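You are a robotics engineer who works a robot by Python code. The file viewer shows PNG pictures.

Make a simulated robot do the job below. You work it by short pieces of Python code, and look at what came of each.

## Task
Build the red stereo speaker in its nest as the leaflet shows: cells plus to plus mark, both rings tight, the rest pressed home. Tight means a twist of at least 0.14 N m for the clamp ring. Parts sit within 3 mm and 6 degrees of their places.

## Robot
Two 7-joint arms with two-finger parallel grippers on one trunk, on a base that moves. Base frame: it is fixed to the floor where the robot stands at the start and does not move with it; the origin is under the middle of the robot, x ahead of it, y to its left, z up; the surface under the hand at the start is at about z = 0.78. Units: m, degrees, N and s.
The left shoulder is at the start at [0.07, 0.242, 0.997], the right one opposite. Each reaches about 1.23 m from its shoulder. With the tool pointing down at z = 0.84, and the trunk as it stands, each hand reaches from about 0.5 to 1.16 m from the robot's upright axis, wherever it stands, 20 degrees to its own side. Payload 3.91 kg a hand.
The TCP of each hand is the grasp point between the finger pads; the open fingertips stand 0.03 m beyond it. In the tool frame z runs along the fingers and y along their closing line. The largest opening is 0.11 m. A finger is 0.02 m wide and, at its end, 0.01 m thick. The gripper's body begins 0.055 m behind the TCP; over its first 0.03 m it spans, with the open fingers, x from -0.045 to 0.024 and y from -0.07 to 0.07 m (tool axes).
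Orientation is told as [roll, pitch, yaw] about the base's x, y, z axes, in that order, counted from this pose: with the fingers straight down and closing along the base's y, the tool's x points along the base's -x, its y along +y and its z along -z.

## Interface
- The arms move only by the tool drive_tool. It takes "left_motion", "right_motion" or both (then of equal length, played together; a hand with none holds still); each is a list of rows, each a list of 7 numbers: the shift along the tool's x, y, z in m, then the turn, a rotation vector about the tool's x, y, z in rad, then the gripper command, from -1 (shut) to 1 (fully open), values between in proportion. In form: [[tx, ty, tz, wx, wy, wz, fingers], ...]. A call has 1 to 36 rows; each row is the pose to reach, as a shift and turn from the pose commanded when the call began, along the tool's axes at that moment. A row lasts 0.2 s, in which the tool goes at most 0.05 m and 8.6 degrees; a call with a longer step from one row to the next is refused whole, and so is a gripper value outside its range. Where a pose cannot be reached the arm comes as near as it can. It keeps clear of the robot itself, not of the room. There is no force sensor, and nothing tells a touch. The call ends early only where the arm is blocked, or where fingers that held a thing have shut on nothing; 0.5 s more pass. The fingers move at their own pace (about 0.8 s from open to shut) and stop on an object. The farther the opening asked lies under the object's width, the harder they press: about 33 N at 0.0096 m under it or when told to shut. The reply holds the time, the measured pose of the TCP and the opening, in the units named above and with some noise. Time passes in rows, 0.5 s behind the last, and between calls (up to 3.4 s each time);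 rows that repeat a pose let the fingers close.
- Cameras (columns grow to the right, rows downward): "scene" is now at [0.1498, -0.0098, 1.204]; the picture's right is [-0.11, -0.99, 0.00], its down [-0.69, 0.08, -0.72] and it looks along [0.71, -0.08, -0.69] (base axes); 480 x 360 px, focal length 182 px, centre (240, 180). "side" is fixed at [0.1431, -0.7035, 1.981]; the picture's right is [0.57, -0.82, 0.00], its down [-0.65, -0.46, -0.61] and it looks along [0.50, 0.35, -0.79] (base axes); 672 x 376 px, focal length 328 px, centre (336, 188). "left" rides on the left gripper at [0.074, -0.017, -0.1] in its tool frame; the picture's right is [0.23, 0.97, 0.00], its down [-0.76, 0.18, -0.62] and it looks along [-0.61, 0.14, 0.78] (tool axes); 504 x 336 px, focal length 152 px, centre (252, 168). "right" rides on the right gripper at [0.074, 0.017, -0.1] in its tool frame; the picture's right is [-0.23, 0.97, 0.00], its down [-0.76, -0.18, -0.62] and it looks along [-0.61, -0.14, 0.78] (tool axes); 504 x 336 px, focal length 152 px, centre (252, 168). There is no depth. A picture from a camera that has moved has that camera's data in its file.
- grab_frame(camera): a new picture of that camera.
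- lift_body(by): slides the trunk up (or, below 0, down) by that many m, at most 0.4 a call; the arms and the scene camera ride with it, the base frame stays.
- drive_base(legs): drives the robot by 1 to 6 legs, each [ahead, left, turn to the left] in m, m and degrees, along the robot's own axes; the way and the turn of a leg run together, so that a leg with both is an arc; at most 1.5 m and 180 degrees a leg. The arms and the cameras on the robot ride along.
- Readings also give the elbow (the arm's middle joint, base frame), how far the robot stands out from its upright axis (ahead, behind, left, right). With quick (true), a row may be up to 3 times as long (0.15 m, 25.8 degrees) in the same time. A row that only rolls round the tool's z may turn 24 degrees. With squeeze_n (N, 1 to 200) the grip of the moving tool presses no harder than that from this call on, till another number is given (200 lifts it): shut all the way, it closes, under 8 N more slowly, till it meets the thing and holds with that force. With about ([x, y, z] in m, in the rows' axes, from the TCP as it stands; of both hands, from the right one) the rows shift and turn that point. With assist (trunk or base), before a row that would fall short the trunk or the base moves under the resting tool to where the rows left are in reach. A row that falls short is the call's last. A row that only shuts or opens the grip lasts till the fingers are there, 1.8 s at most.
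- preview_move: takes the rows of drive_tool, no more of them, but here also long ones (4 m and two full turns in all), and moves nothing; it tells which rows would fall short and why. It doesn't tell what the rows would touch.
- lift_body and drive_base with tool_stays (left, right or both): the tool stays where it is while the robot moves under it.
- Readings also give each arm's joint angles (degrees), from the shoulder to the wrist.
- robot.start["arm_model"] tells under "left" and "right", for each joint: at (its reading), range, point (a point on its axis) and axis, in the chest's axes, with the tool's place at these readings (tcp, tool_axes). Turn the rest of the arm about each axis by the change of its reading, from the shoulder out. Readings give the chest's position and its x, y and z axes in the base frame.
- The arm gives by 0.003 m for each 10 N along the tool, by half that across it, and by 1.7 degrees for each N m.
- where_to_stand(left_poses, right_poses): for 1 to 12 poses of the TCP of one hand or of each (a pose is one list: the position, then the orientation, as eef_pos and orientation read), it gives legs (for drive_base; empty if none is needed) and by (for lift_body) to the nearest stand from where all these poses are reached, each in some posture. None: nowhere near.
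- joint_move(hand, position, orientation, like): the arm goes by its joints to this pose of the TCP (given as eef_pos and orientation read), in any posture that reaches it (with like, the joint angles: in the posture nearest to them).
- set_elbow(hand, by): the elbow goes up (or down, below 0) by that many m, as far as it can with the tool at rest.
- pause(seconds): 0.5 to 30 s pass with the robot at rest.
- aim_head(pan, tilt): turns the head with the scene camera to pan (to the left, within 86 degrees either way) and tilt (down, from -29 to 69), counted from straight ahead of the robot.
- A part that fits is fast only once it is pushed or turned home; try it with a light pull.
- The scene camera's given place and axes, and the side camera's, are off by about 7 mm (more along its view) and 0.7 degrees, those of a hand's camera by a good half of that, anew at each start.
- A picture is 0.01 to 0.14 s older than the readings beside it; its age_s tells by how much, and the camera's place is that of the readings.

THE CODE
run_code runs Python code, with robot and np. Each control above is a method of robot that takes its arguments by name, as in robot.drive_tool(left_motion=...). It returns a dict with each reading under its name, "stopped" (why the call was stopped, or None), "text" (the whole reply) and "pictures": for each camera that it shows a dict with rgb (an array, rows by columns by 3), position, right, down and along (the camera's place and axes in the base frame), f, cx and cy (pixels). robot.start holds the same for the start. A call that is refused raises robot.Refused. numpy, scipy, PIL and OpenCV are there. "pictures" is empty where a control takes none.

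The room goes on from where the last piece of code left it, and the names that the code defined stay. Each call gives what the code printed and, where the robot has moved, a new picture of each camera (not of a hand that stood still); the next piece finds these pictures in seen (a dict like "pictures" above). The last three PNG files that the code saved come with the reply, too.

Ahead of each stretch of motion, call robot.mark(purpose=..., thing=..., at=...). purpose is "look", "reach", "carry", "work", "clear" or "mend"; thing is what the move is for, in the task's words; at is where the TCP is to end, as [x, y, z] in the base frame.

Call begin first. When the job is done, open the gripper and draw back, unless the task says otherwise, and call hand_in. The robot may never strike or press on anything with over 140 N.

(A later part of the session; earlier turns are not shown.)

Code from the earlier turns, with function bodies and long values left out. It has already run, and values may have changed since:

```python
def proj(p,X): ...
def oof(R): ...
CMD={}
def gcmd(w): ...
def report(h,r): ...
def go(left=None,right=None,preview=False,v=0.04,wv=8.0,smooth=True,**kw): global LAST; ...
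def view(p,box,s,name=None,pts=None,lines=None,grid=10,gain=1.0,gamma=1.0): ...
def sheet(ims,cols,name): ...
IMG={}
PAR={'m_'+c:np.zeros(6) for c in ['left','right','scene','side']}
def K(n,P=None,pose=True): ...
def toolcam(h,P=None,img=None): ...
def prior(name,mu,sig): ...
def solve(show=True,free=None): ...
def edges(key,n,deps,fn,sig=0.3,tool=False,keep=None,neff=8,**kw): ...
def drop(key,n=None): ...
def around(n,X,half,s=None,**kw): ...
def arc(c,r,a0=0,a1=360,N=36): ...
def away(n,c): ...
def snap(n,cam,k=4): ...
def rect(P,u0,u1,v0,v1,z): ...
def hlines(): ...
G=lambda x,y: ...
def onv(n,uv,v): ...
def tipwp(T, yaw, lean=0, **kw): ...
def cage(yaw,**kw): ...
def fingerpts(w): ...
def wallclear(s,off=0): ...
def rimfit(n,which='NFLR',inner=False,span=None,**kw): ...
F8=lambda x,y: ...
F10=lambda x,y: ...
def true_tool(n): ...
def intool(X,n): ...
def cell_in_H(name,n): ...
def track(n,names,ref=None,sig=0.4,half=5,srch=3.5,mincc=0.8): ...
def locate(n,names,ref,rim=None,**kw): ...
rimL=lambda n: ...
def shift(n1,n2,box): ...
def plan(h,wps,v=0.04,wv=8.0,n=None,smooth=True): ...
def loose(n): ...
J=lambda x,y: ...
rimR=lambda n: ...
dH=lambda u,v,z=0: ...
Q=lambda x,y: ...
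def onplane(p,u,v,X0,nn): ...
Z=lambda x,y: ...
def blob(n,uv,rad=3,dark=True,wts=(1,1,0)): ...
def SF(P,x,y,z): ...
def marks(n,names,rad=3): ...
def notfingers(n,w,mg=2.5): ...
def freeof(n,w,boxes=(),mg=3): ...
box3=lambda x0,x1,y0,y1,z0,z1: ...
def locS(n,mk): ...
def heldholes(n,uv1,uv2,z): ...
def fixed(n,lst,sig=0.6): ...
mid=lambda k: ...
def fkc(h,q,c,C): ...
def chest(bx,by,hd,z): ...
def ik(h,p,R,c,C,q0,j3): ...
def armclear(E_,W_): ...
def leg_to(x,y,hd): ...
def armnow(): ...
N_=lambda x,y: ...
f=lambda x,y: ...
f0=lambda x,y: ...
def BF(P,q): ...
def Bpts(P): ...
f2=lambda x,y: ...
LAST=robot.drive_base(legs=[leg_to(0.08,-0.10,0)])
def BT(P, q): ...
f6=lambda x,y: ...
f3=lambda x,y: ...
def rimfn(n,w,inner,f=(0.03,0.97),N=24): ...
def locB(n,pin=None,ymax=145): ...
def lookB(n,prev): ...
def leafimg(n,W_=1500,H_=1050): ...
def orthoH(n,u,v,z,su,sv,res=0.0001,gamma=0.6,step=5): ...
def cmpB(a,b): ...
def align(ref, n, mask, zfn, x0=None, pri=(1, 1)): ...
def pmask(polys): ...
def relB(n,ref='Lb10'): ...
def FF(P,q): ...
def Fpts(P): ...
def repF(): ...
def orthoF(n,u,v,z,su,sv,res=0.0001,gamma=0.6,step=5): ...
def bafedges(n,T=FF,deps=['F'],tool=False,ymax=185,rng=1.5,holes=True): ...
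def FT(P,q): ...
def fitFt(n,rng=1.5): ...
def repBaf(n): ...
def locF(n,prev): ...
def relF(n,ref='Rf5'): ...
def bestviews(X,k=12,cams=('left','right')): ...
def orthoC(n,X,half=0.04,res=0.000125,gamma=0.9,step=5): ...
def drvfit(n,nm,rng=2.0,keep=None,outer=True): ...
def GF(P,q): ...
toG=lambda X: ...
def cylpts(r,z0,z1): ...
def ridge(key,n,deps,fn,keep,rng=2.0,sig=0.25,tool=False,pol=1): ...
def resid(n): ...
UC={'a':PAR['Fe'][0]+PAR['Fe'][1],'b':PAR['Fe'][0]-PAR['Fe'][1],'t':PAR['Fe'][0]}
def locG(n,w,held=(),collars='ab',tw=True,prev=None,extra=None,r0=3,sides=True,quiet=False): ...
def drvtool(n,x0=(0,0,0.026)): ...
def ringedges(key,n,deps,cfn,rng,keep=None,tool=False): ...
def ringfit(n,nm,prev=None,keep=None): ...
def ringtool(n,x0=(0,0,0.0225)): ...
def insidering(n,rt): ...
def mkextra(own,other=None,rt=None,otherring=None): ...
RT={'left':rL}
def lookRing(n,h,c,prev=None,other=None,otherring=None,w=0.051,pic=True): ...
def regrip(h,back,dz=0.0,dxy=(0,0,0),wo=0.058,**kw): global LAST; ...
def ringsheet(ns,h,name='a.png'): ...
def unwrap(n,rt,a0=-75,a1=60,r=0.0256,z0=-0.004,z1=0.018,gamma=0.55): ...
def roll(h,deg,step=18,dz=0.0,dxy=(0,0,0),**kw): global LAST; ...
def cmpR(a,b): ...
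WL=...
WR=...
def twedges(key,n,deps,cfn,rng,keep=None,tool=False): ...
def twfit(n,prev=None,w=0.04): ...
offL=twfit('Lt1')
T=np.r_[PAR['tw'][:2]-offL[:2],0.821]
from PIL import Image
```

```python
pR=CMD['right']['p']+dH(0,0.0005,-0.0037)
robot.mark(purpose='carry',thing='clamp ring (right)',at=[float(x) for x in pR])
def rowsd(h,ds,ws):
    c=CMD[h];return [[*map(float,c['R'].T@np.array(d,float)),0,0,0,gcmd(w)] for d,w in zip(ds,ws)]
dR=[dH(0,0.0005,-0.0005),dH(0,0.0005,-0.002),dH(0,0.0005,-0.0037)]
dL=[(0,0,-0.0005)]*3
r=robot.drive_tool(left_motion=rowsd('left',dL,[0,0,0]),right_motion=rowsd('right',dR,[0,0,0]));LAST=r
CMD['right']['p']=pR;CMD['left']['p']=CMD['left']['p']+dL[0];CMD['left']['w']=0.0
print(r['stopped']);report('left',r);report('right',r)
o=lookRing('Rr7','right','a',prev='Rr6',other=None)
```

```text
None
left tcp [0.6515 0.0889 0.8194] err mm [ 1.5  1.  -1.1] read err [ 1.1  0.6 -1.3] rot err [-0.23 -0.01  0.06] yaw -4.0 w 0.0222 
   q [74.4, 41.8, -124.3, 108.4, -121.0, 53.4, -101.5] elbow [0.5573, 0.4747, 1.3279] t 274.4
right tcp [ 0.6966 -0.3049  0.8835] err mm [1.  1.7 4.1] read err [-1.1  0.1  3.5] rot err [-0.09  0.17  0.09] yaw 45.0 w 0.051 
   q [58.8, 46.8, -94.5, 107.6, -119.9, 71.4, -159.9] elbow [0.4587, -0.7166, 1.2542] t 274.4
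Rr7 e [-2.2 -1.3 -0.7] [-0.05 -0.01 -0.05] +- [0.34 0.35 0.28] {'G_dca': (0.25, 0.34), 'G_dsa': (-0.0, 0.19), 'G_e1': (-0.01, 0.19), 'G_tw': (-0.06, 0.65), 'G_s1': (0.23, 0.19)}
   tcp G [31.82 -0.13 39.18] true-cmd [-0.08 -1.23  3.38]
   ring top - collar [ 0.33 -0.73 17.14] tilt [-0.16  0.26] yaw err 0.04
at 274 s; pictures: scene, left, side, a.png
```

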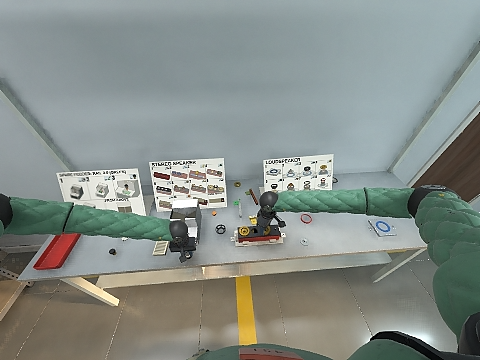

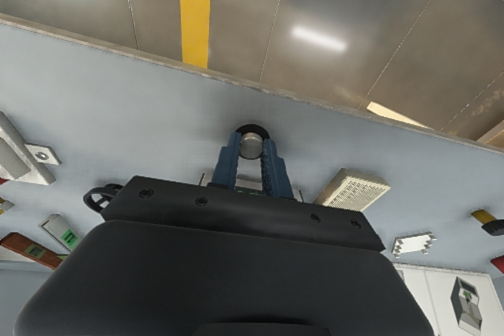

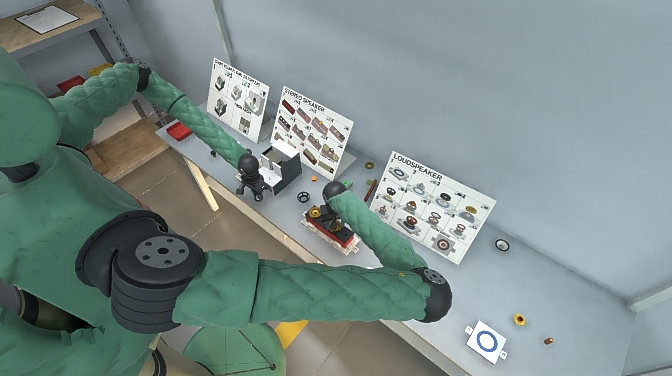

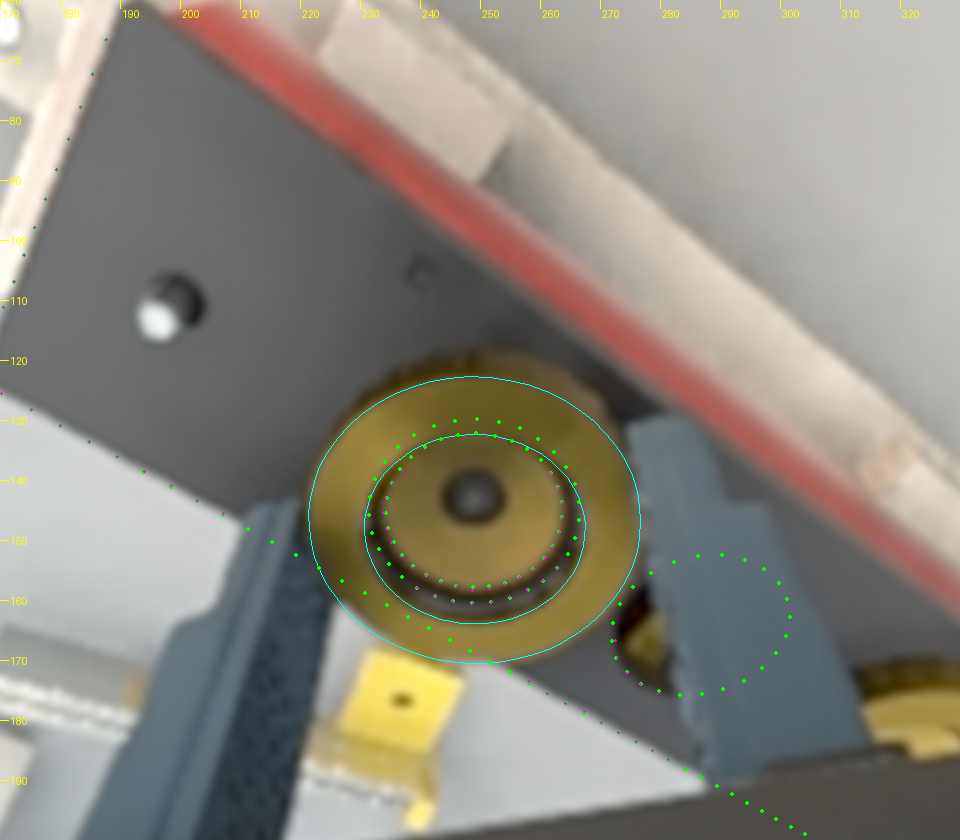

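```python
robot.mark(purpose='work',thing='clamp ring (right)',at=[float(x) for x in CMD['right']['p']])
r=roll('right',328)
o=lookRing('Rr8','right','a',prev='Rr7',other=None)
print(r['text'])
```

```text
right tcp [ 0.6948 -0.305   0.8816] err mm [-0.8  1.5  2.2] read err [-0.   0.5  0.9] rot err [-0.14  0.07  0.3 ] yaw -283.0 w 0.051 
   q [18.7, 33.3, -40.1, 107.5, -142.4, 98.3, 144.5] elbow [0.299, -0.6215, 1.0289] t 278.8
Rr8 e [-0.2 -1.3 -0.7] [-0.07 -0.03  0.04] +- [0.33 0.29 0.29] {'G_dca': (0.17, 0.4), 'G_dsa': (-0.28, 0.11), 'G_e1': (0.06, 0.53), 'G_tw': (0.09, 0.43), 'G_s1': (0.21, 0.12)}
   tcp G [31.78  0.06 37.23] true-cmd [-0.12 -1.04  1.43]
   ring top - collar [ 0.52 -0.14 15.19] tilt [-0.04  0.19] yaw err 0.33
time_s: 278.8
left_eef_pos: [0.6513, 0.0888, 0.8192]
left_orientation: [0.0, 0.0, -3.9]
left_width: 0.0221
left_joint angles: [74.3, 41.7, -124.3, 108.3, -121.0, 53.4, -101.6]
left_elbow: [0.5596, 0.4701, 1.3248]
right_eef_pos: [0.6956, -0.306, 0.8803]
right_orientation: [0.1, -0.2, 77.3]
right_width: 0.051
right_joint angles: [18.7, 33.3, -40.1, 107.5, -142.4, 98.3, 144.5]
right_elbow: [0.299, -0.6215, 1.0289]
right joints allow a turn about the tool's z of: [50.0, -340.0]
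trunk travel left (down, up): [-0.905, 0.035]
robot x, y, heading: [0.0659, -0.095, -1.8]
stands out: [0.691, 0.27, 0.676, 0.617]
chest position: [0.0806, -0.0964, 1.4589]
chest axes: [[0.9996, -0.0267, -0.0074], [0.0267, 0.9996, -0.0001], [0.0074, -0.0001, 1.0]]
head pan, tilt: [-6.5, 43.4]
at 279 s; pictures: scene, right, side, a.png
```

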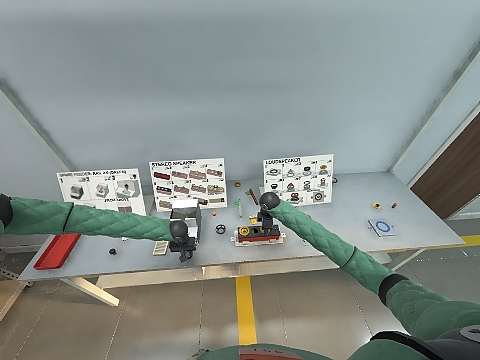

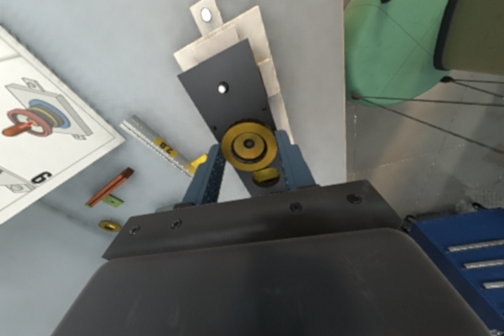

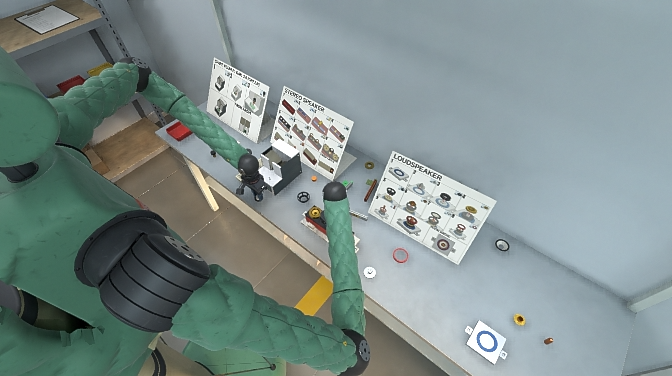

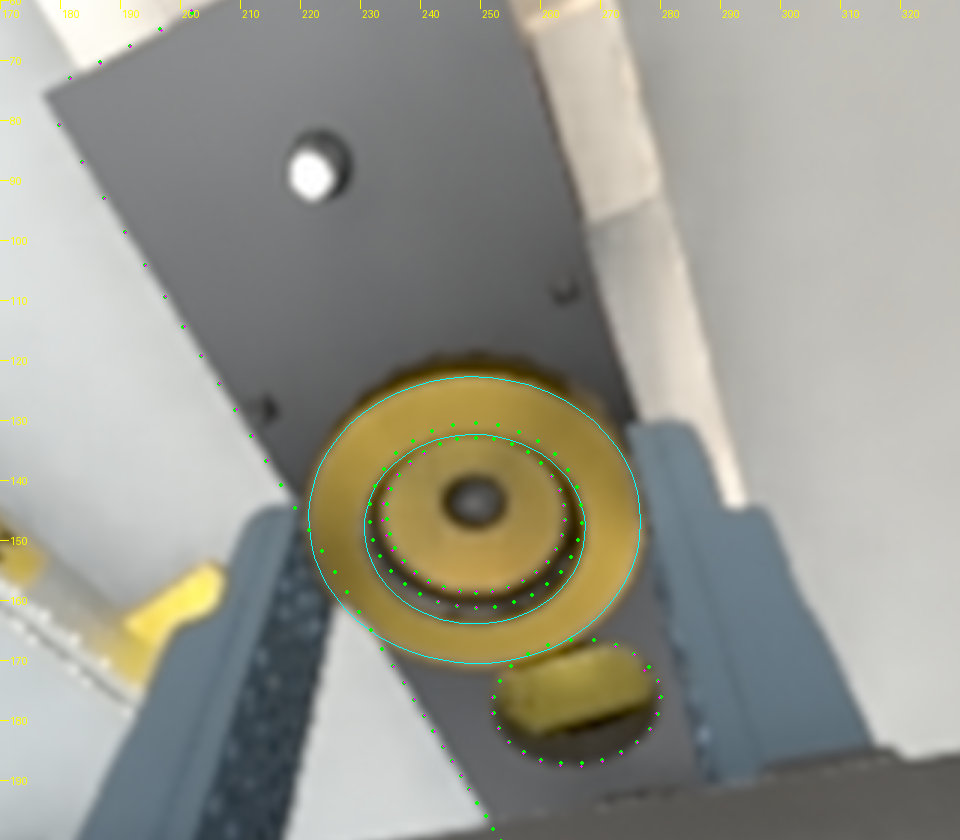

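```python
robot.mark(purpose='work',thing='clamp ring (right)',at=[float(x) for x in CMD['right']['p']+[0,0,0.0015]])
regrip('right',328,dz=0.0015,squeeze_n=14)
snap('Rr9','right',8);RT['right']=ringtool('Rr9',RT['right'])
o=lookRing('Rr9','right','a',prev='Rr7',other=None)
```

```text
right tcp [ 0.6973 -0.3056  0.8826] err mm [1.6 0.9 1.7] read err [ 0.3  0.7 -0.5] rot err [-0.02  0.16 -0.1 ] yaw 45.0 w 0.0513 
   q [62.3, 46.5, -99.1, 107.6, -118.8, 68.8, -158.4] elbow [0.473, -0.7163, 1.2731] t 283.9
ring top in tool [ 1.85  0.15 21.34] [0.23 0.12 0.42]
Rr9 e [-2.4 -0.1 -1.6] [-0.   -0.03 -0.02] +- [0.33 0.35 0.29] {'Rt_i': (-0.29, 0.83), 'Rt_on': (0.25, 0.28), 'Rt_of': (0.29, 0.99), 'G_dca': (0.15, 0.41), 'G_dsa': (-0.09, 0.13), 'G_e1': (0.11, 0.13), 'G_tw': (-0.11, 0.54), 'G_s1': (0.32, 0.13)}
   tcp G [31.17  0.38 37.47] true-cmd [-0.74 -0.72  0.17]
   ring top - collar [ 0.42 -1.01 16.12] tilt [-0.13  0.38] yaw err -0.12
at 284 s; pictures: scene, right, side, a.png
```

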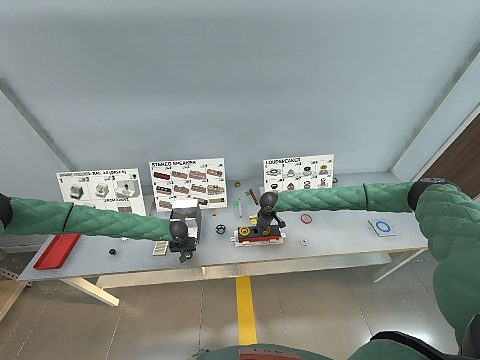

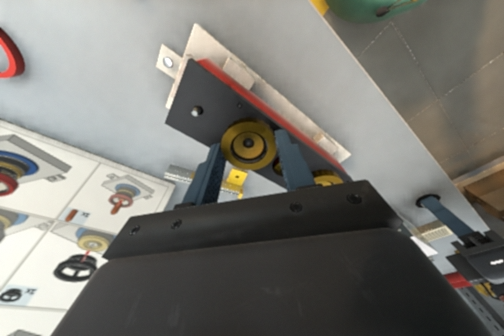

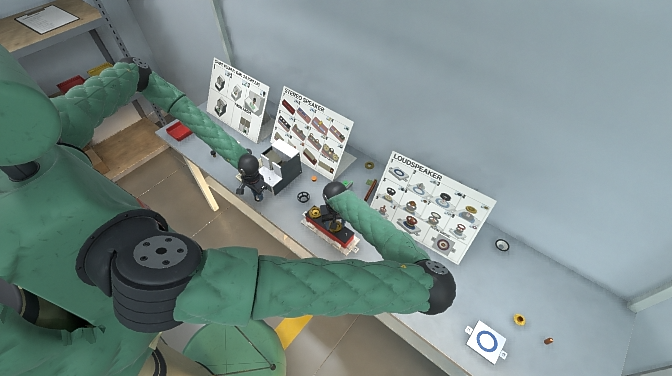

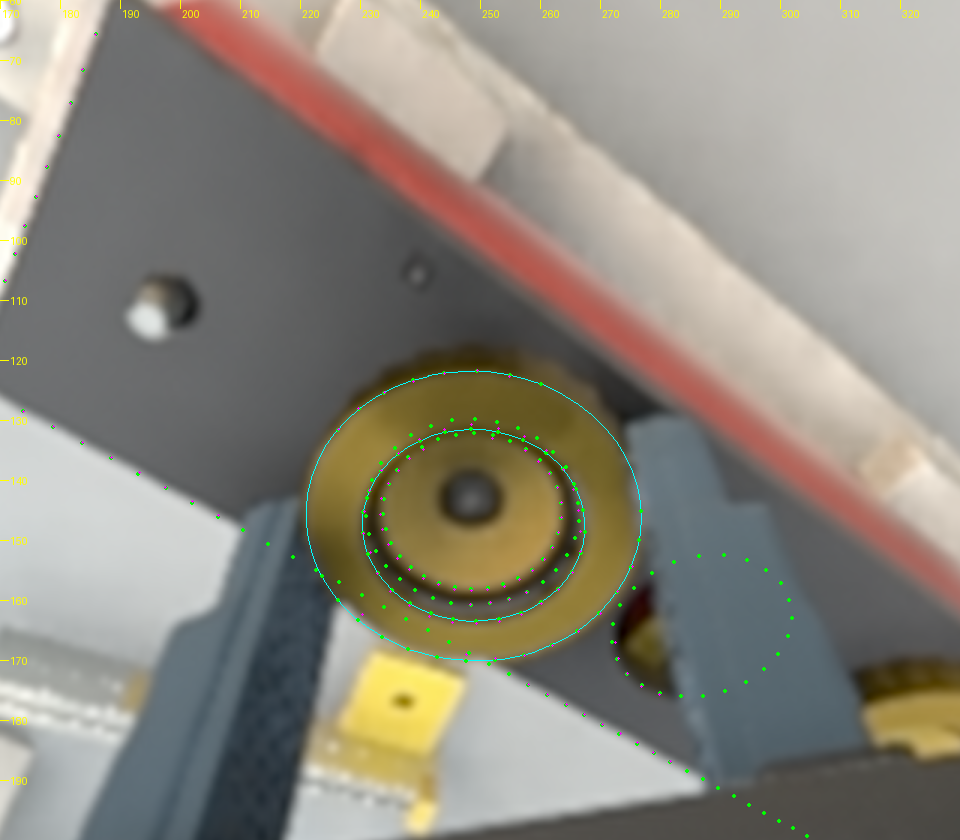

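```python
robot.mark(purpose='work',thing='clamp ring (right)',at=[float(x) for x in CMD['right']['p']+[0,0,-0.0008]])
r=roll('right',335,dz=-0.0008)
snap('Rr10','right',8);RT['right']=ringtool('Rr10',RT['right'])
o=lookRing('Rr10','right','a',prev='Rr8',other=None)
print(r['text'])
```

```text
right tcp [ 0.6969 -0.305   0.8808] err mm [1.3 1.5 0.7] read err [-0.3  1.5 -0.6] rot err [ 0.   -0.1   0.08] yaw -290.0 w 0.0508 
   q [17.7, 32.5, -38.7, 107.5, -143.3, 98.7, 150.8] elbow [0.2942, -0.6149, 1.0222] t 288.6
ring top in tool [ 1.75 -0.   21.69] [0.22 0.12 0.42]
Rr10 e [-2.2 -0.6 -1. ] [-0.06 -0.03 -0.02] +- [0.33 0.3  0.31] {'Rt_i': (0.02, 0.78), 'Rt_on': (0.04, 0.25), 'Rt_of': (-0.09, 0.73), 'G_dca': (0.09, 0.46), 'G_e1': (0.07, 0.15), 'G_tw': (0.25, 0.28), 'G_s1': (0.32, 0.17)}
   tcp G [31.22  0.2  36.14] true-cmd [-0.68 -0.9  -0.36]
   ring top - collar [ 0.87 -0.25 14.43] tilt [0.12 0.34] yaw err 0.06
time_s: 288.6
left_eef_pos: [0.6502, 0.0884, 0.8197]
left_orientation: [-0.1, 0.0, -3.9]
left_width: 0.0221
left_joint angles: [74.3, 41.7, -124.3, 108.3, -121.0, 53.4, -101.5]
left_elbow: [0.5566, 0.4699, 1.3274]
right_eef_pos: [0.6953, -0.305, 0.8795]
right_orientation: [0.0, -0.4, 70.1]
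right_width: 0.0508
right_joint angles: [17.7, 32.5, -38.7, 107.5, -143.3, 98.7, 150.8]
right_elbow: [0.2942, -0.6149, 1.0222]
right joints allow a turn about the tool's z of: [40.0, -350.0]
trunk travel left (down, up): [-0.905, 0.035]
robot x, y, heading: [0.0659, -0.095, -1.8]
stands out: [0.692, 0.27, 0.677, 0.611]
chest position: [0.0817, -0.0961, 1.4597]
chest axes: [[0.9996, -0.0265, -0.008], [0.0265, 0.9996, -0.0003], [0.008, 0.0001, 1.0]]
head pan, tilt: [-6.5, 43.4]
at 289 s; pictures: scene, right, side, a.png
```

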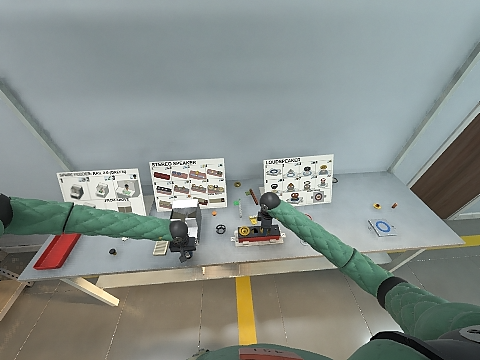

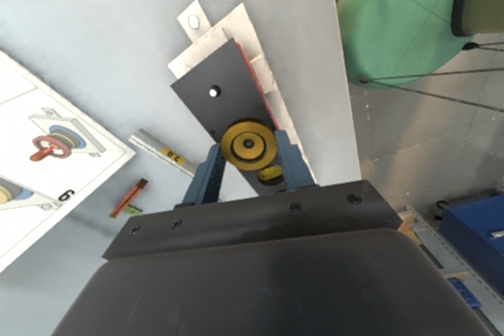

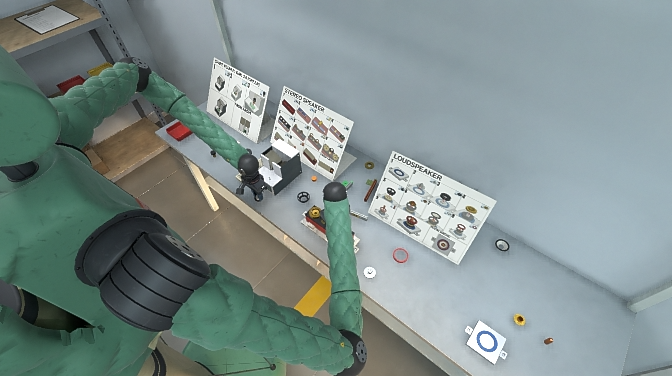

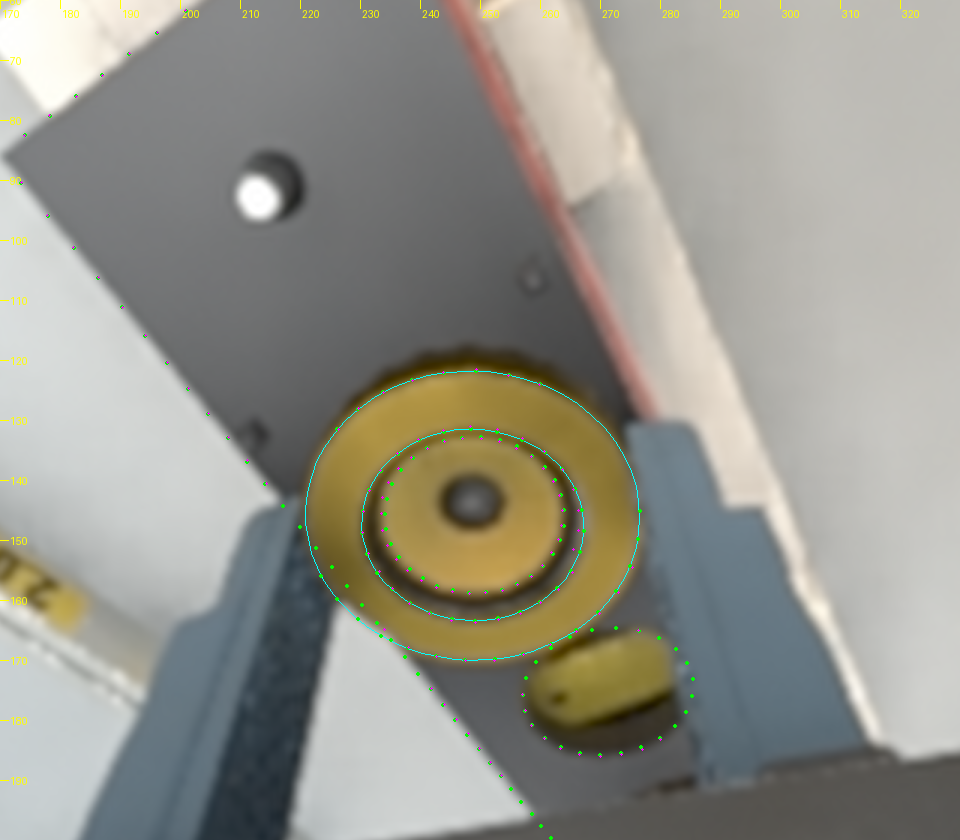

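```python
robot.mark(purpose='work',thing='clamp ring (right)',at=[float(x) for x in CMD['right']['p']+[0,0,0.001]])
regrip('right',180,dz=0.0012,dxy=dH(0.0004,0,0))
r=roll('right',180)
snap('Rr11','right',8);RT['right']=ringtool('Rr11',RT['right'])
o=lookRing('Rr11','right','a',prev='Rr10',other=None)
print(r['text'])
```

```text
right tcp [ 0.6958 -0.3042  0.8828] err mm [0.2 2.7 1.5] read err [0.1 1.6 0.4] rot err [ 0.11 -0.16  0.15] yaw -110.0 w 0.0508 
   q [43.6, 45.9, -74.9, 107.8, -126.2, 80.3, -11.2] elbow [0.4068, -0.7096, 1.1779] t 292.3
right tcp [ 0.6963 -0.3055  0.8833] err mm [0.7 1.4 2. ] read err [-0.3  1.4  0.1] rot err [ 0.14 -0.12 -0.07] yaw -290.0 w 0.0514 
   q [18.4, 33.2, -39.5, 107.7, -142.5, 98.4, 151.6] elbow [0.3009, -0.6193, 1.028] t 295.1
ring top in tool [ 1.63 -0.01 24.14] [0.23 0.12 0.43]
Rr11 e [-1.6 -0.4 -2. ] [-0.03 -0.04  0.01] +- [0.33 0.3  0.31] {'Rt_i': (0.24, 0.41), 'Rt_on': (-0.21, 0.19), 'Rt_of': (-0.13, 0.62), 'G_dca': (0.16, 0.57), 'G_e1': (0.13, 0.2), 'G_tw': (0.08, 0.21), 'G_s1': (0.38, 0.14)}
   tcp G [31.35  0.26 37.67] true-cmd [-0.95 -0.84 -0.03]
   ring top - collar [ 0.79 -0.13 13.52] tilt [0.16 0.51] yaw err -0.05
time_s: 295.1
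left_eef_pos: [0.6502, 0.0885, 0.8197]
left_orientation: [-0.1, 0.0, -3.9]
left_width: 0.0222
left_joint angles: [74.4, 41.7, -124.3, 108.3, -120.9, 53.4, -101.6]
left_elbow: [0.5561, 0.4715, 1.3251]
right_eef_pos: [0.6953, -0.3055, 0.8814]
right_orientation: [0.2, -0.5, 70.0]
right_width: 0.0514
right_joint angles: [18.4, 33.2, -39.5, 107.7, -142.5, 98.4, 151.6]
right_elbow: [0.3009, -0.6193, 1.028]
right joints allow a turn about the tool's z of: [40.0, -350.0]
trunk travel left (down, up): [-0.905, 0.035]
robot x, y, heading: [0.0659, -0.095, -1.8]
stands out: [0.692, 0.27, 0.677, 0.615]
chest position: [0.0808, -0.0951, 1.459]
chest axes: [[0.9996, -0.0264, -0.0077], [0.0264, 0.9997, -0.0004], [0.0077, 0.0002, 1.0]]
head pan, tilt: [-6.5, 43.4]
at 295 s; pictures: scene, side, a.png
```

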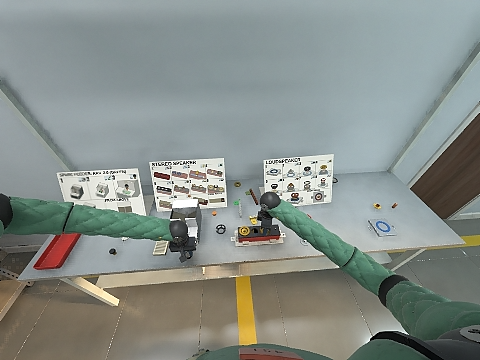

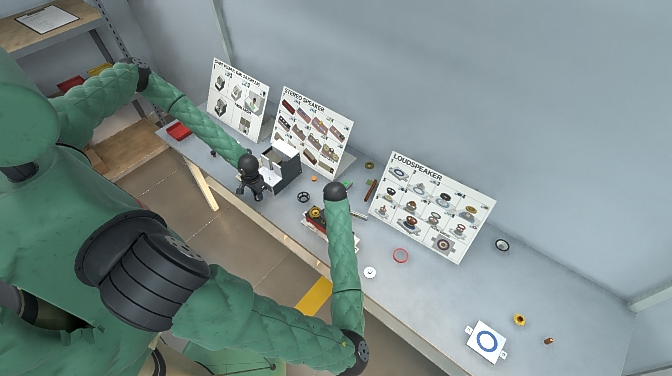

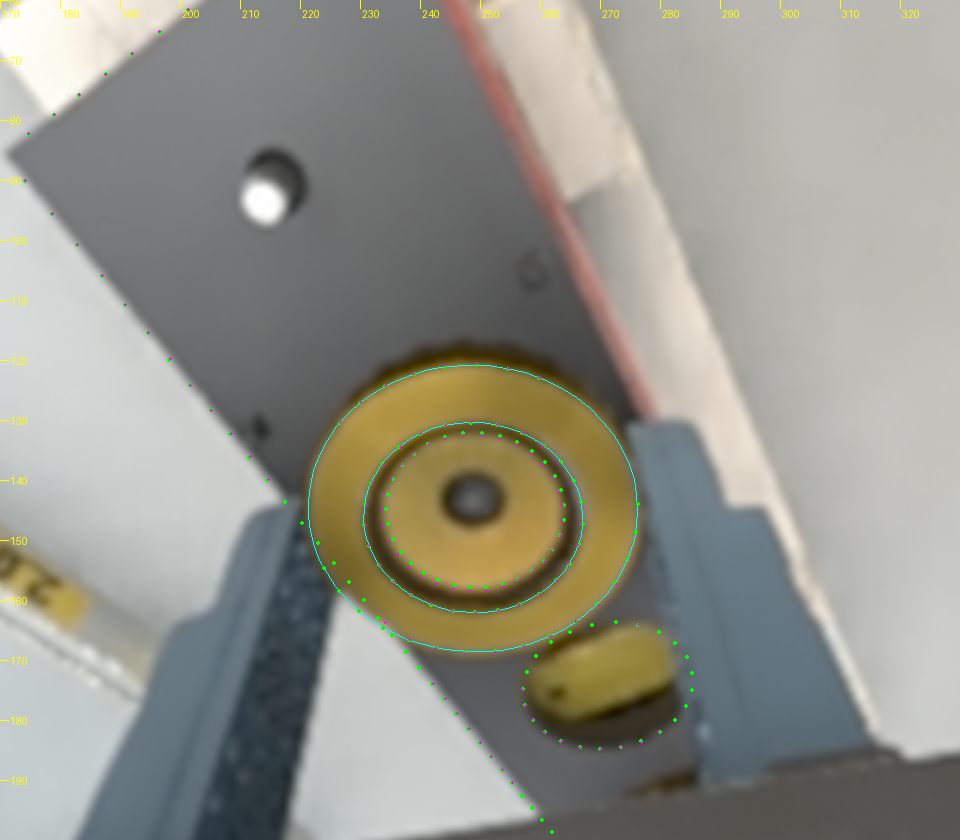

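```python
print([k for k in IMG if k.startswith('Lr') or k.startswith('Rr')])
for n in [k for k in IMG if k.startswith('Lr') or k.startswith('Rr')]:
    t,R=true_tool(n);print(n,np.round(toG(t)*1000,1),np.round(oof(R),2))
sheet([view(toolcam('right',img=n),np.array([213,108,287,182]),8.4,gamma=0.6) for n in ['Rr6','Rr7','Rr8','Rr9','Rr10','Rr11']],3,'a.png')
ls=[k for k in IMG if k.startswith('Lr')][-6:];print(ls)
sheet([view(toolcam('left',img=n),np.array([213,108,287,182]),8.4,gamma=0.6) for n in ls],3,'b.png')
```

```text
['Lr1', 'Lr2', 'Lr3', 'Lr4', 'Rr1', 'Lr5', 'Rr2', 'Lr6', 'Rr3', 'Lr7', 'Lr8', 'Lr9', 'Lr10', 'Lr11', 'Lr12', 'Lr13', 'Rr4', 'Rr5', 'Rr6', 'Rr7', 'Rr8', 'Rr9', 'Rr10', 'Rr11']
Lr1 [-862.4   11.8   19.8] [   0.45    0.11 -174.06]
Lr2 [-861.    10.6  -29.3] [   0.      0.15 -174.05]
Lr3 [-862.1    9.3  -29.1] [   0.18   -0.05 -174.1 ]
Lr4 [-75.   -0.4  53.2] [   0.02   -0.07 -106.26]
Rr1 [612.3 200.6  18.5] [  0.29   0.1  -50.07]
Lr5 [-73.7   0.3  39.9] [  -0.1    -0.19 -106.23]
Rr2 [614.7 200.6 -28. ] [  0.27   0.33 -50.07]
Lr6 [-74.   -0.   39.2] [  -0.04   -0.2  -106.22]
Rr3 [611.8 200.  -28.5] [  0.49   0.17 -50.08]
Lr7 [-74.  -0.  36.] [  0.06  -0.04 134.03]
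Lr8 [-74.1  -0.   38.4] [  -0.07   -0.05 -105.79]
Lr9 [-74.2   0.1  36.2] [ 0.17 -0.09 81.38]
Lr10 [-74.9  -0.4  36.9] [ -0.02   0.21 -76.37]
Lr11 [-73.6  -0.2  37.9] [  -0.      0.03 -106.01]
Lr12 [-73.6  -0.2  38.1] [   0.01    0.06 -106.03]
Lr13 [-73.    0.7  37.9] [ -0.14  -0.07 -75.53]
Rr4 [31.5 -0.3 51.8] [ 0.27 -0.13 45.46]
Rr5 [31.5  0.  40.4] [ 0.25 -0.16 45.12]
Rr6 [31.5  0.  40.4] [ 0.25 -0.16 45.13]
Rr7 [31.8 -0.1 39.2] [ 0.3  -0.07 45.04]
Rr8 [31.8  0.1 37.2] [ 0.08 -0.17 77.33]
Rr9 [31.2  0.4 37.5] [ 0.36 -0.17 44.88]
Rr10 [31.2  0.2 36.1] [-0.   -0.36 70.06]
Rr11 [31.3  0.3 37.7] [ 0.02 -0.54 69.95]
['Lr8', 'Lr9', 'Lr10', 'Lr11', 'Lr12', 'Lr13']
at 295 s; pictures: a.png, b.png
```

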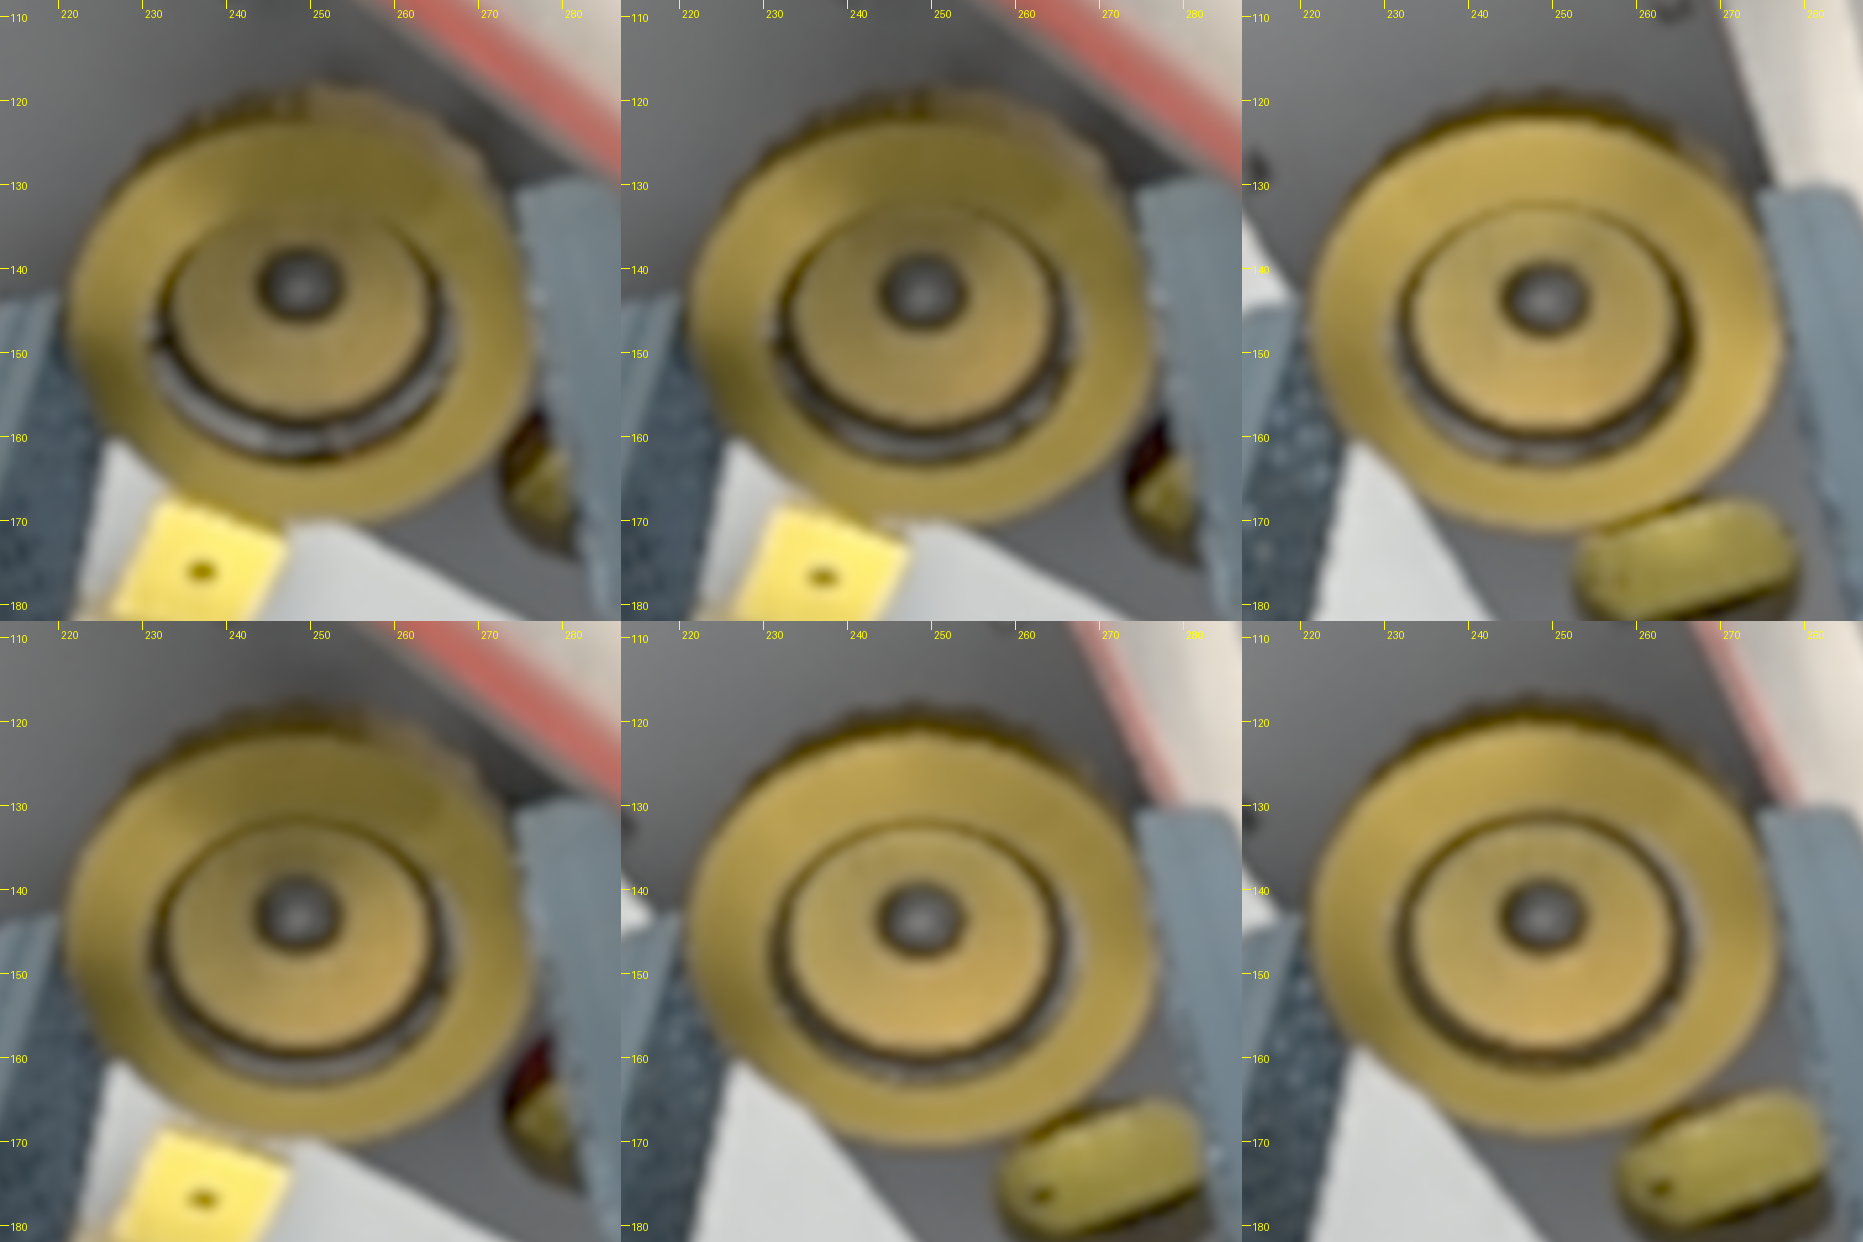

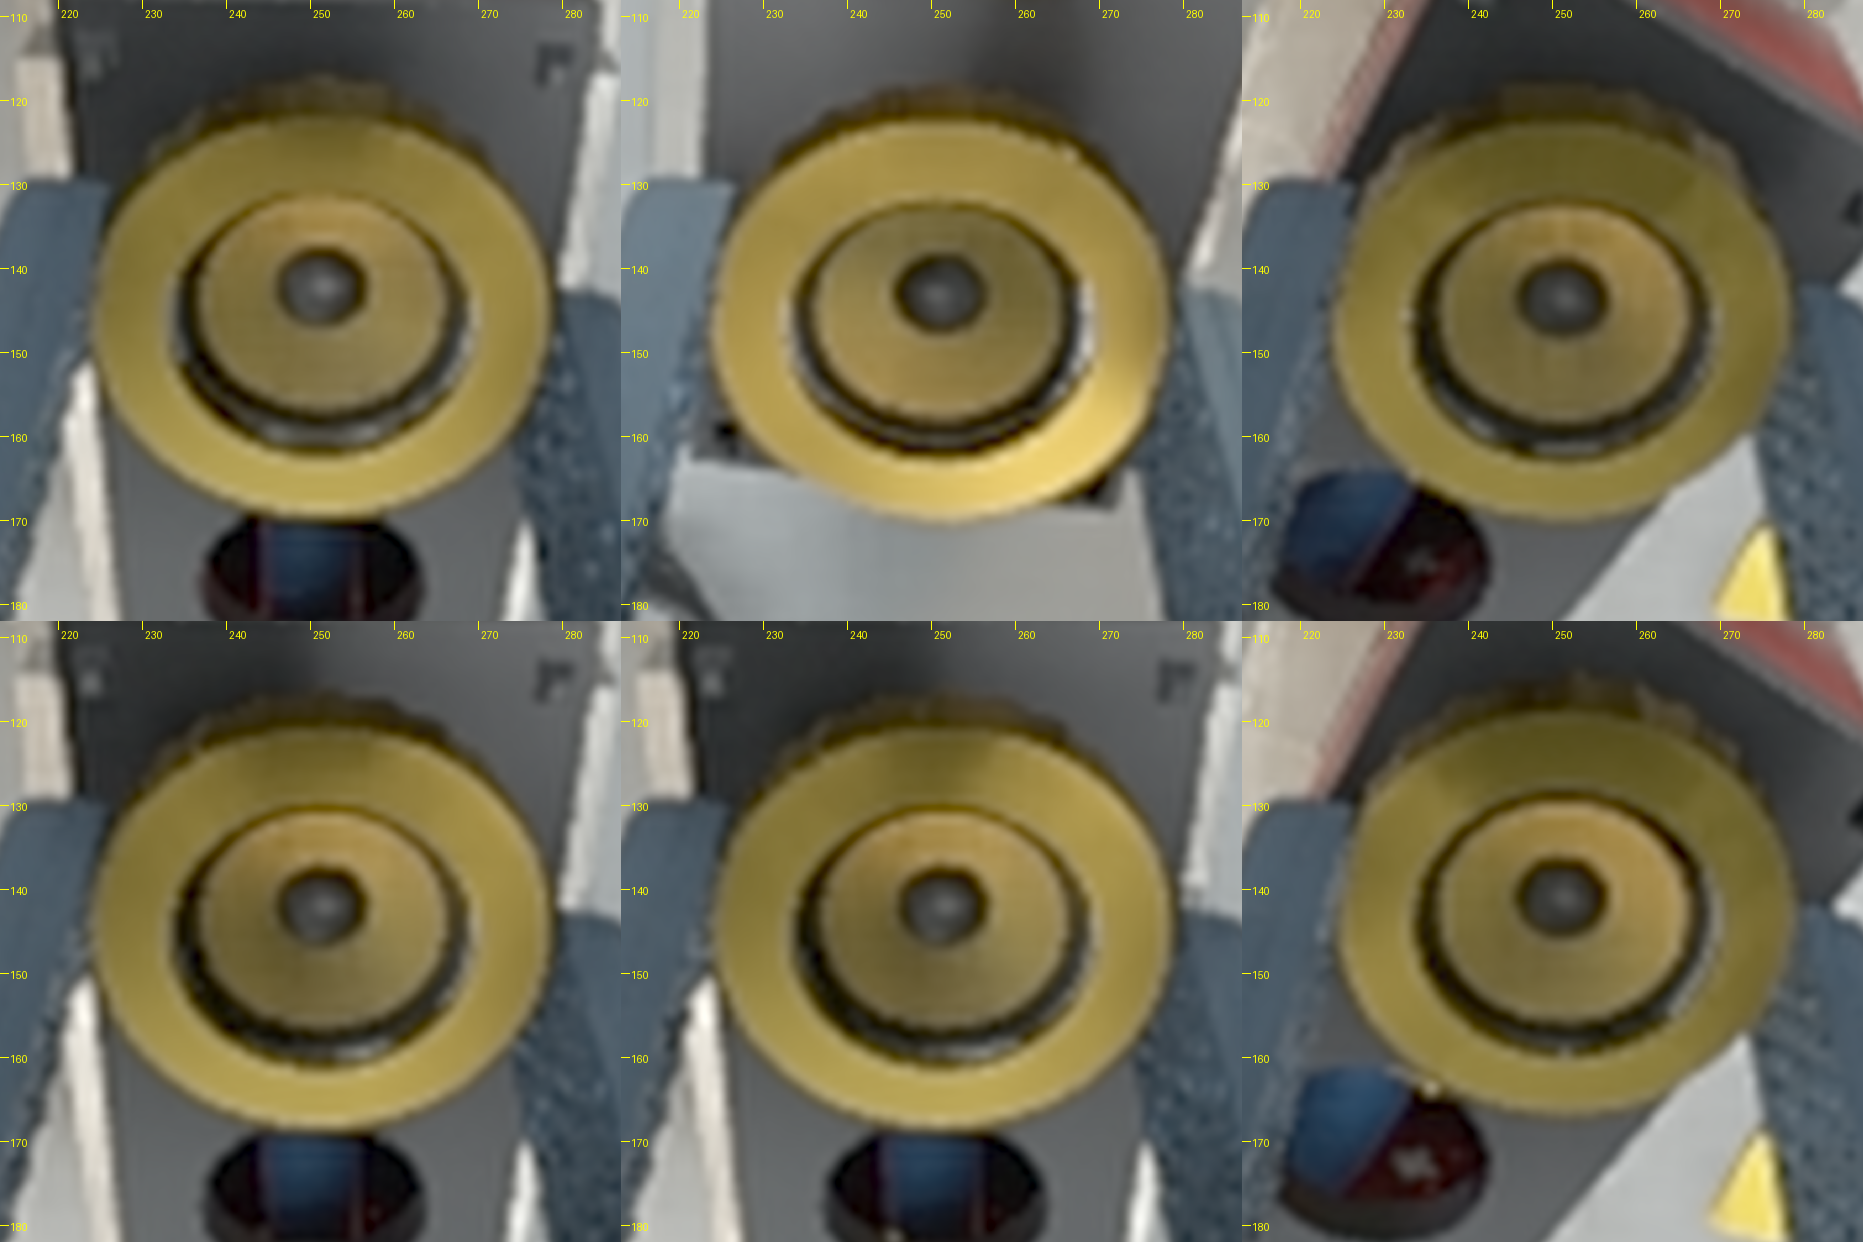

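```python
from scipy.ndimage import map_coordinates, gaussian_filter
from scipy.optimize import least_squares
def getimg(n):
    a=IMG[n];return (a if isinstance(a,np.ndarray) else a['rgb']).astype(float)
def capfit(n,c0):
    im=getimg(n);g=im[...,0]*.5+im[...,1]*.5-im[...,2]*0.7
    c=np.array(c0,float)
    for it in range(4):
        pts=[]
        for a in np.radians(np.arange(0,360,10)):
            rr=np.arange(2.5,8,0.05);d=np.array([np.cos(a),np.sin(a)*0.87])
            P=c+rr[:,None]*d;v=map_coordinates(g,[P[:,1]-.5,P[:,0]-.5],order=3)
            lo=v[:30].min();hi=v[-25:].mean();m=(lo+hi)/2;i=np.where(v<m)[0].max();i=min(i,len(rr)-2)
            pts.append(c+d*(rr[i]+0.05*(m-v[i])/(v[i+1]-v[i]+1e-9)))
        pts=np.array(pts);f=least_squares(lambda p:np.hypot((pts[:,0]-p[0])/p[2],(pts[:,1]-p[1])/p[3])-1,[*c,5,4.3]);c=f.x[:2]
    return f.x
import io,contextlib
res={}
for n in ['Lr5','Lr6','Lr7','Lr8','Lr9','Lr10','Lr11','Lr12','Lr13','Rr6','Rr7','Rr8','Rr9','Rr10','Rr11']:
    h='left' if n[0]=='L' else 'right'
    with contextlib.redirect_stdout(io.StringIO()): rt=ringtool(n,(0.001,0,0.023))
    cam=toolcam(h,img=n);uv=proj(cam,rt);cf=capfit(n,uv+[0,-3.5])
    res[n]=(rt,cf);print(n,np.round(rt*1000,2),np.round(uv,2),np.round(cf,2),'cap-ring px',np.round(cf[:2]-uv,2),'=> mm',round((uv[1]-cf[1])/0.53,2))
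drop('Rt_')
```

```text
Lr5 [ 1.06 -0.14 22.23] [251.16 147.65] [250.68 140.96   5.49   4.81] cap-ring px [-0.48 -6.69] => mm 12.62
Lr6 [ 1.53 -0.16 21.46] [251.24 147.65] [251.12 141.57   5.56   4.75] cap-ring px [-0.12 -6.08] => mm 11.46
Lr7 [ 0.74 -0.22 20.22] [250.99 149.02] [251.11 143.39   5.52   4.85] cap-ring px [ 0.12 -5.63] => mm 10.62
Lr8 [ 1.45 -0.14 20.93] [251.25 148.02] [251.31 142.17   5.51   4.82] cap-ring px [ 0.06 -5.85] => mm 11.03
Lr9 [ 1.02 -0.23 20.57] [251.05 148.57] [251.02 143.03   5.54   4.82] cap-ring px [-0.03 -5.54] => mm 10.45
Lr10 [ 0.98 -0.35 20.5 ] [250.91 148.63] [251.23 143.57   5.6    4.8 ] cap-ring px [ 0.32 -5.06] => mm 9.54
Lr11 [ 2.17 -0.33 21.8 ] [251.23 146.86] [251.37 141.95   5.49   4.83] cap-ring px [ 0.14 -4.92] => mm 9.28
Lr12 [ 2.05 -0.29 22.  ] [251.24 146.87] [251.4  141.95   5.48   4.83] cap-ring px [ 0.15 -4.92] => mm 9.29
Lr13 [ 2.96 -0.55 23.66] [251.2  145.12] [251.11 140.96   5.52   4.85] cap-ring px [-0.1  -4.16] => mm 7.85
Rr6 [ 0.81  0.04 22.14] [249.12 149.26] [248.84 142.1    5.46   4.74] cap-ring px [-0.29 -7.17] => mm 13.52
Rr7 [ 0.9   0.15 22.  ] [249.22 149.24] [248.98 142.98   5.46   4.81] cap-ring px [-0.23 -6.26] => mm 11.82
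Rr8 [ 1.31  0.24 21.33] [249.19 149.24] [249.13 143.71   5.49   4.71] cap-ring px [-0.06 -5.53] => mm 10.43
Rr9 [ 1.84  0.14 21.39] [248.96 148.75] [248.55 143.14   5.52   4.84] cap-ring px [-0.41 -5.61] => mm 10.59
Rr10 [ 1.68 -0.02 21.83] [248.83 148.68] [248.69 143.74   5.49   4.75] cap-ring px [-0.14 -4.94] => mm 9.32
Rr11 [ 1.58 -0.03 24.22] [248.89 147.43] [248.88 143.3    5.42   4.7 ] cap-ring px [-0.   -4.14] => mm 7.81
at 295 s; pictures: none, as the robot has not moved
```

```python
def knurl(n,dz=(0.0,0.012),rr=0.0258):
    h='left' if n[0]=='L' else 'right';cam=toolcam(h,img=n);rt=res[n][0];im=getimg(n)
    A=np.radians(np.arange(-70,70,0.25))+np.arctan2(cam['position'][1],cam['position'][0]);Z=np.linspace(*dz,80)
    X=rt+np.stack([rr*np.cos(A)[None]+0*Z[:,None],rr*np.sin(A)[None]+0*Z[:,None],Z[:,None]+0*A[None]],-1)
    uv=proj(cam,X.reshape(-1,3));return np.stack([map_coordinates(im[...,c],[uv[:,1]-.5,uv[:,0]-.5],order=3) for c in range(3)],-1).reshape(len(Z),len(A),3),A
from PIL import ImageDraw
def kn_sheet(ns,name):
    T=[]
    for n in ns:
        a,A=knurl(n);a=np.clip((a-20)/110,0,1)**0.8*255;I=Image.fromarray(a.astype(np.uint8)).resize((1400,130),Image.BICUBIC);d=ImageDraw.Draw(I);d.text((3,3),n,fill=(255,0,0))
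        for k in range(0,1400,100): d.line([(k,0),(k,10)],fill=(255,0,0))
        T.append(np.array(I))
    Image.fromarray(np.vstack(T)).save(name)
kn_sheet(['Rr6','Rr7','Rr8','Rr9','Rr10','Rr11'],'a.png');kn_sheet(['Lr6','Lr7','Lr8','Lr9','Lr10','Lr11','Lr12','Lr13'],'b.png')
for n in res:
    a,A=knurl(n);y=(a[...,0]+a[...,1])/2-a[...,2];s=y[30:70].mean(0);s=s-gaussian_filter(s,30);w=np.hanning(len(s))
    Ns=np.arange(14,48);F=np.array([(s*w*np.exp(-1j*N*A)).sum() for N in Ns]);i=abs(F).argmax()
    print(n,Ns[i],round(abs(F[i])),{N:round(np.degrees(np.angle(F[Ns==N][0]))) for N in (24,28,30,32)})
```

```text
Lr5 26 138 {24: -55, 28: 5, 30: 45, 32: 95}
Lr6 26 139 {24: -43, 28: 3, 30: 28, 32: 75}
Lr7 26 221 {24: -60, 28: 23, 30: 64, 32: 68}
Lr8 26 127 {24: -5, 28: 10, 30: -21, 32: -12}
Lr9 25 127 {24: -87, 28: -7, 30: 111, 32: -141}
Lr10 14 169 {24: -101, 28: -65, 30: -110, 32: -89}
Lr11 25 106 {24: -48, 28: 11, 30: 122, 32: 141}
Lr12 26 134 {24: -56, 28: -16, 30: -50, 32: -35}
Lr13 15 120 {24: -118, 28: -81, 30: -143, 32: -145}
Rr6 26 154 {24: 12, 28: -83, 30: -153, 32: 127}
Rr7 26 150 {24: 37, 28: -74, 30: -136, 32: 100}
Rr8 26 123 {24: -9, 28: -75, 30: -93, 32: -94}
Rr9 26 155 {24: 79, 28: -23, 30: -102, 32: 139}
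Rr10 26 136 {24: 92, 28: 1, 30: -81, 32: -158}
Rr11 25 106 {24: 118, 28: 53, 30: 58, 32: 116}
at 295 s; pictures: a.png, b.png
```

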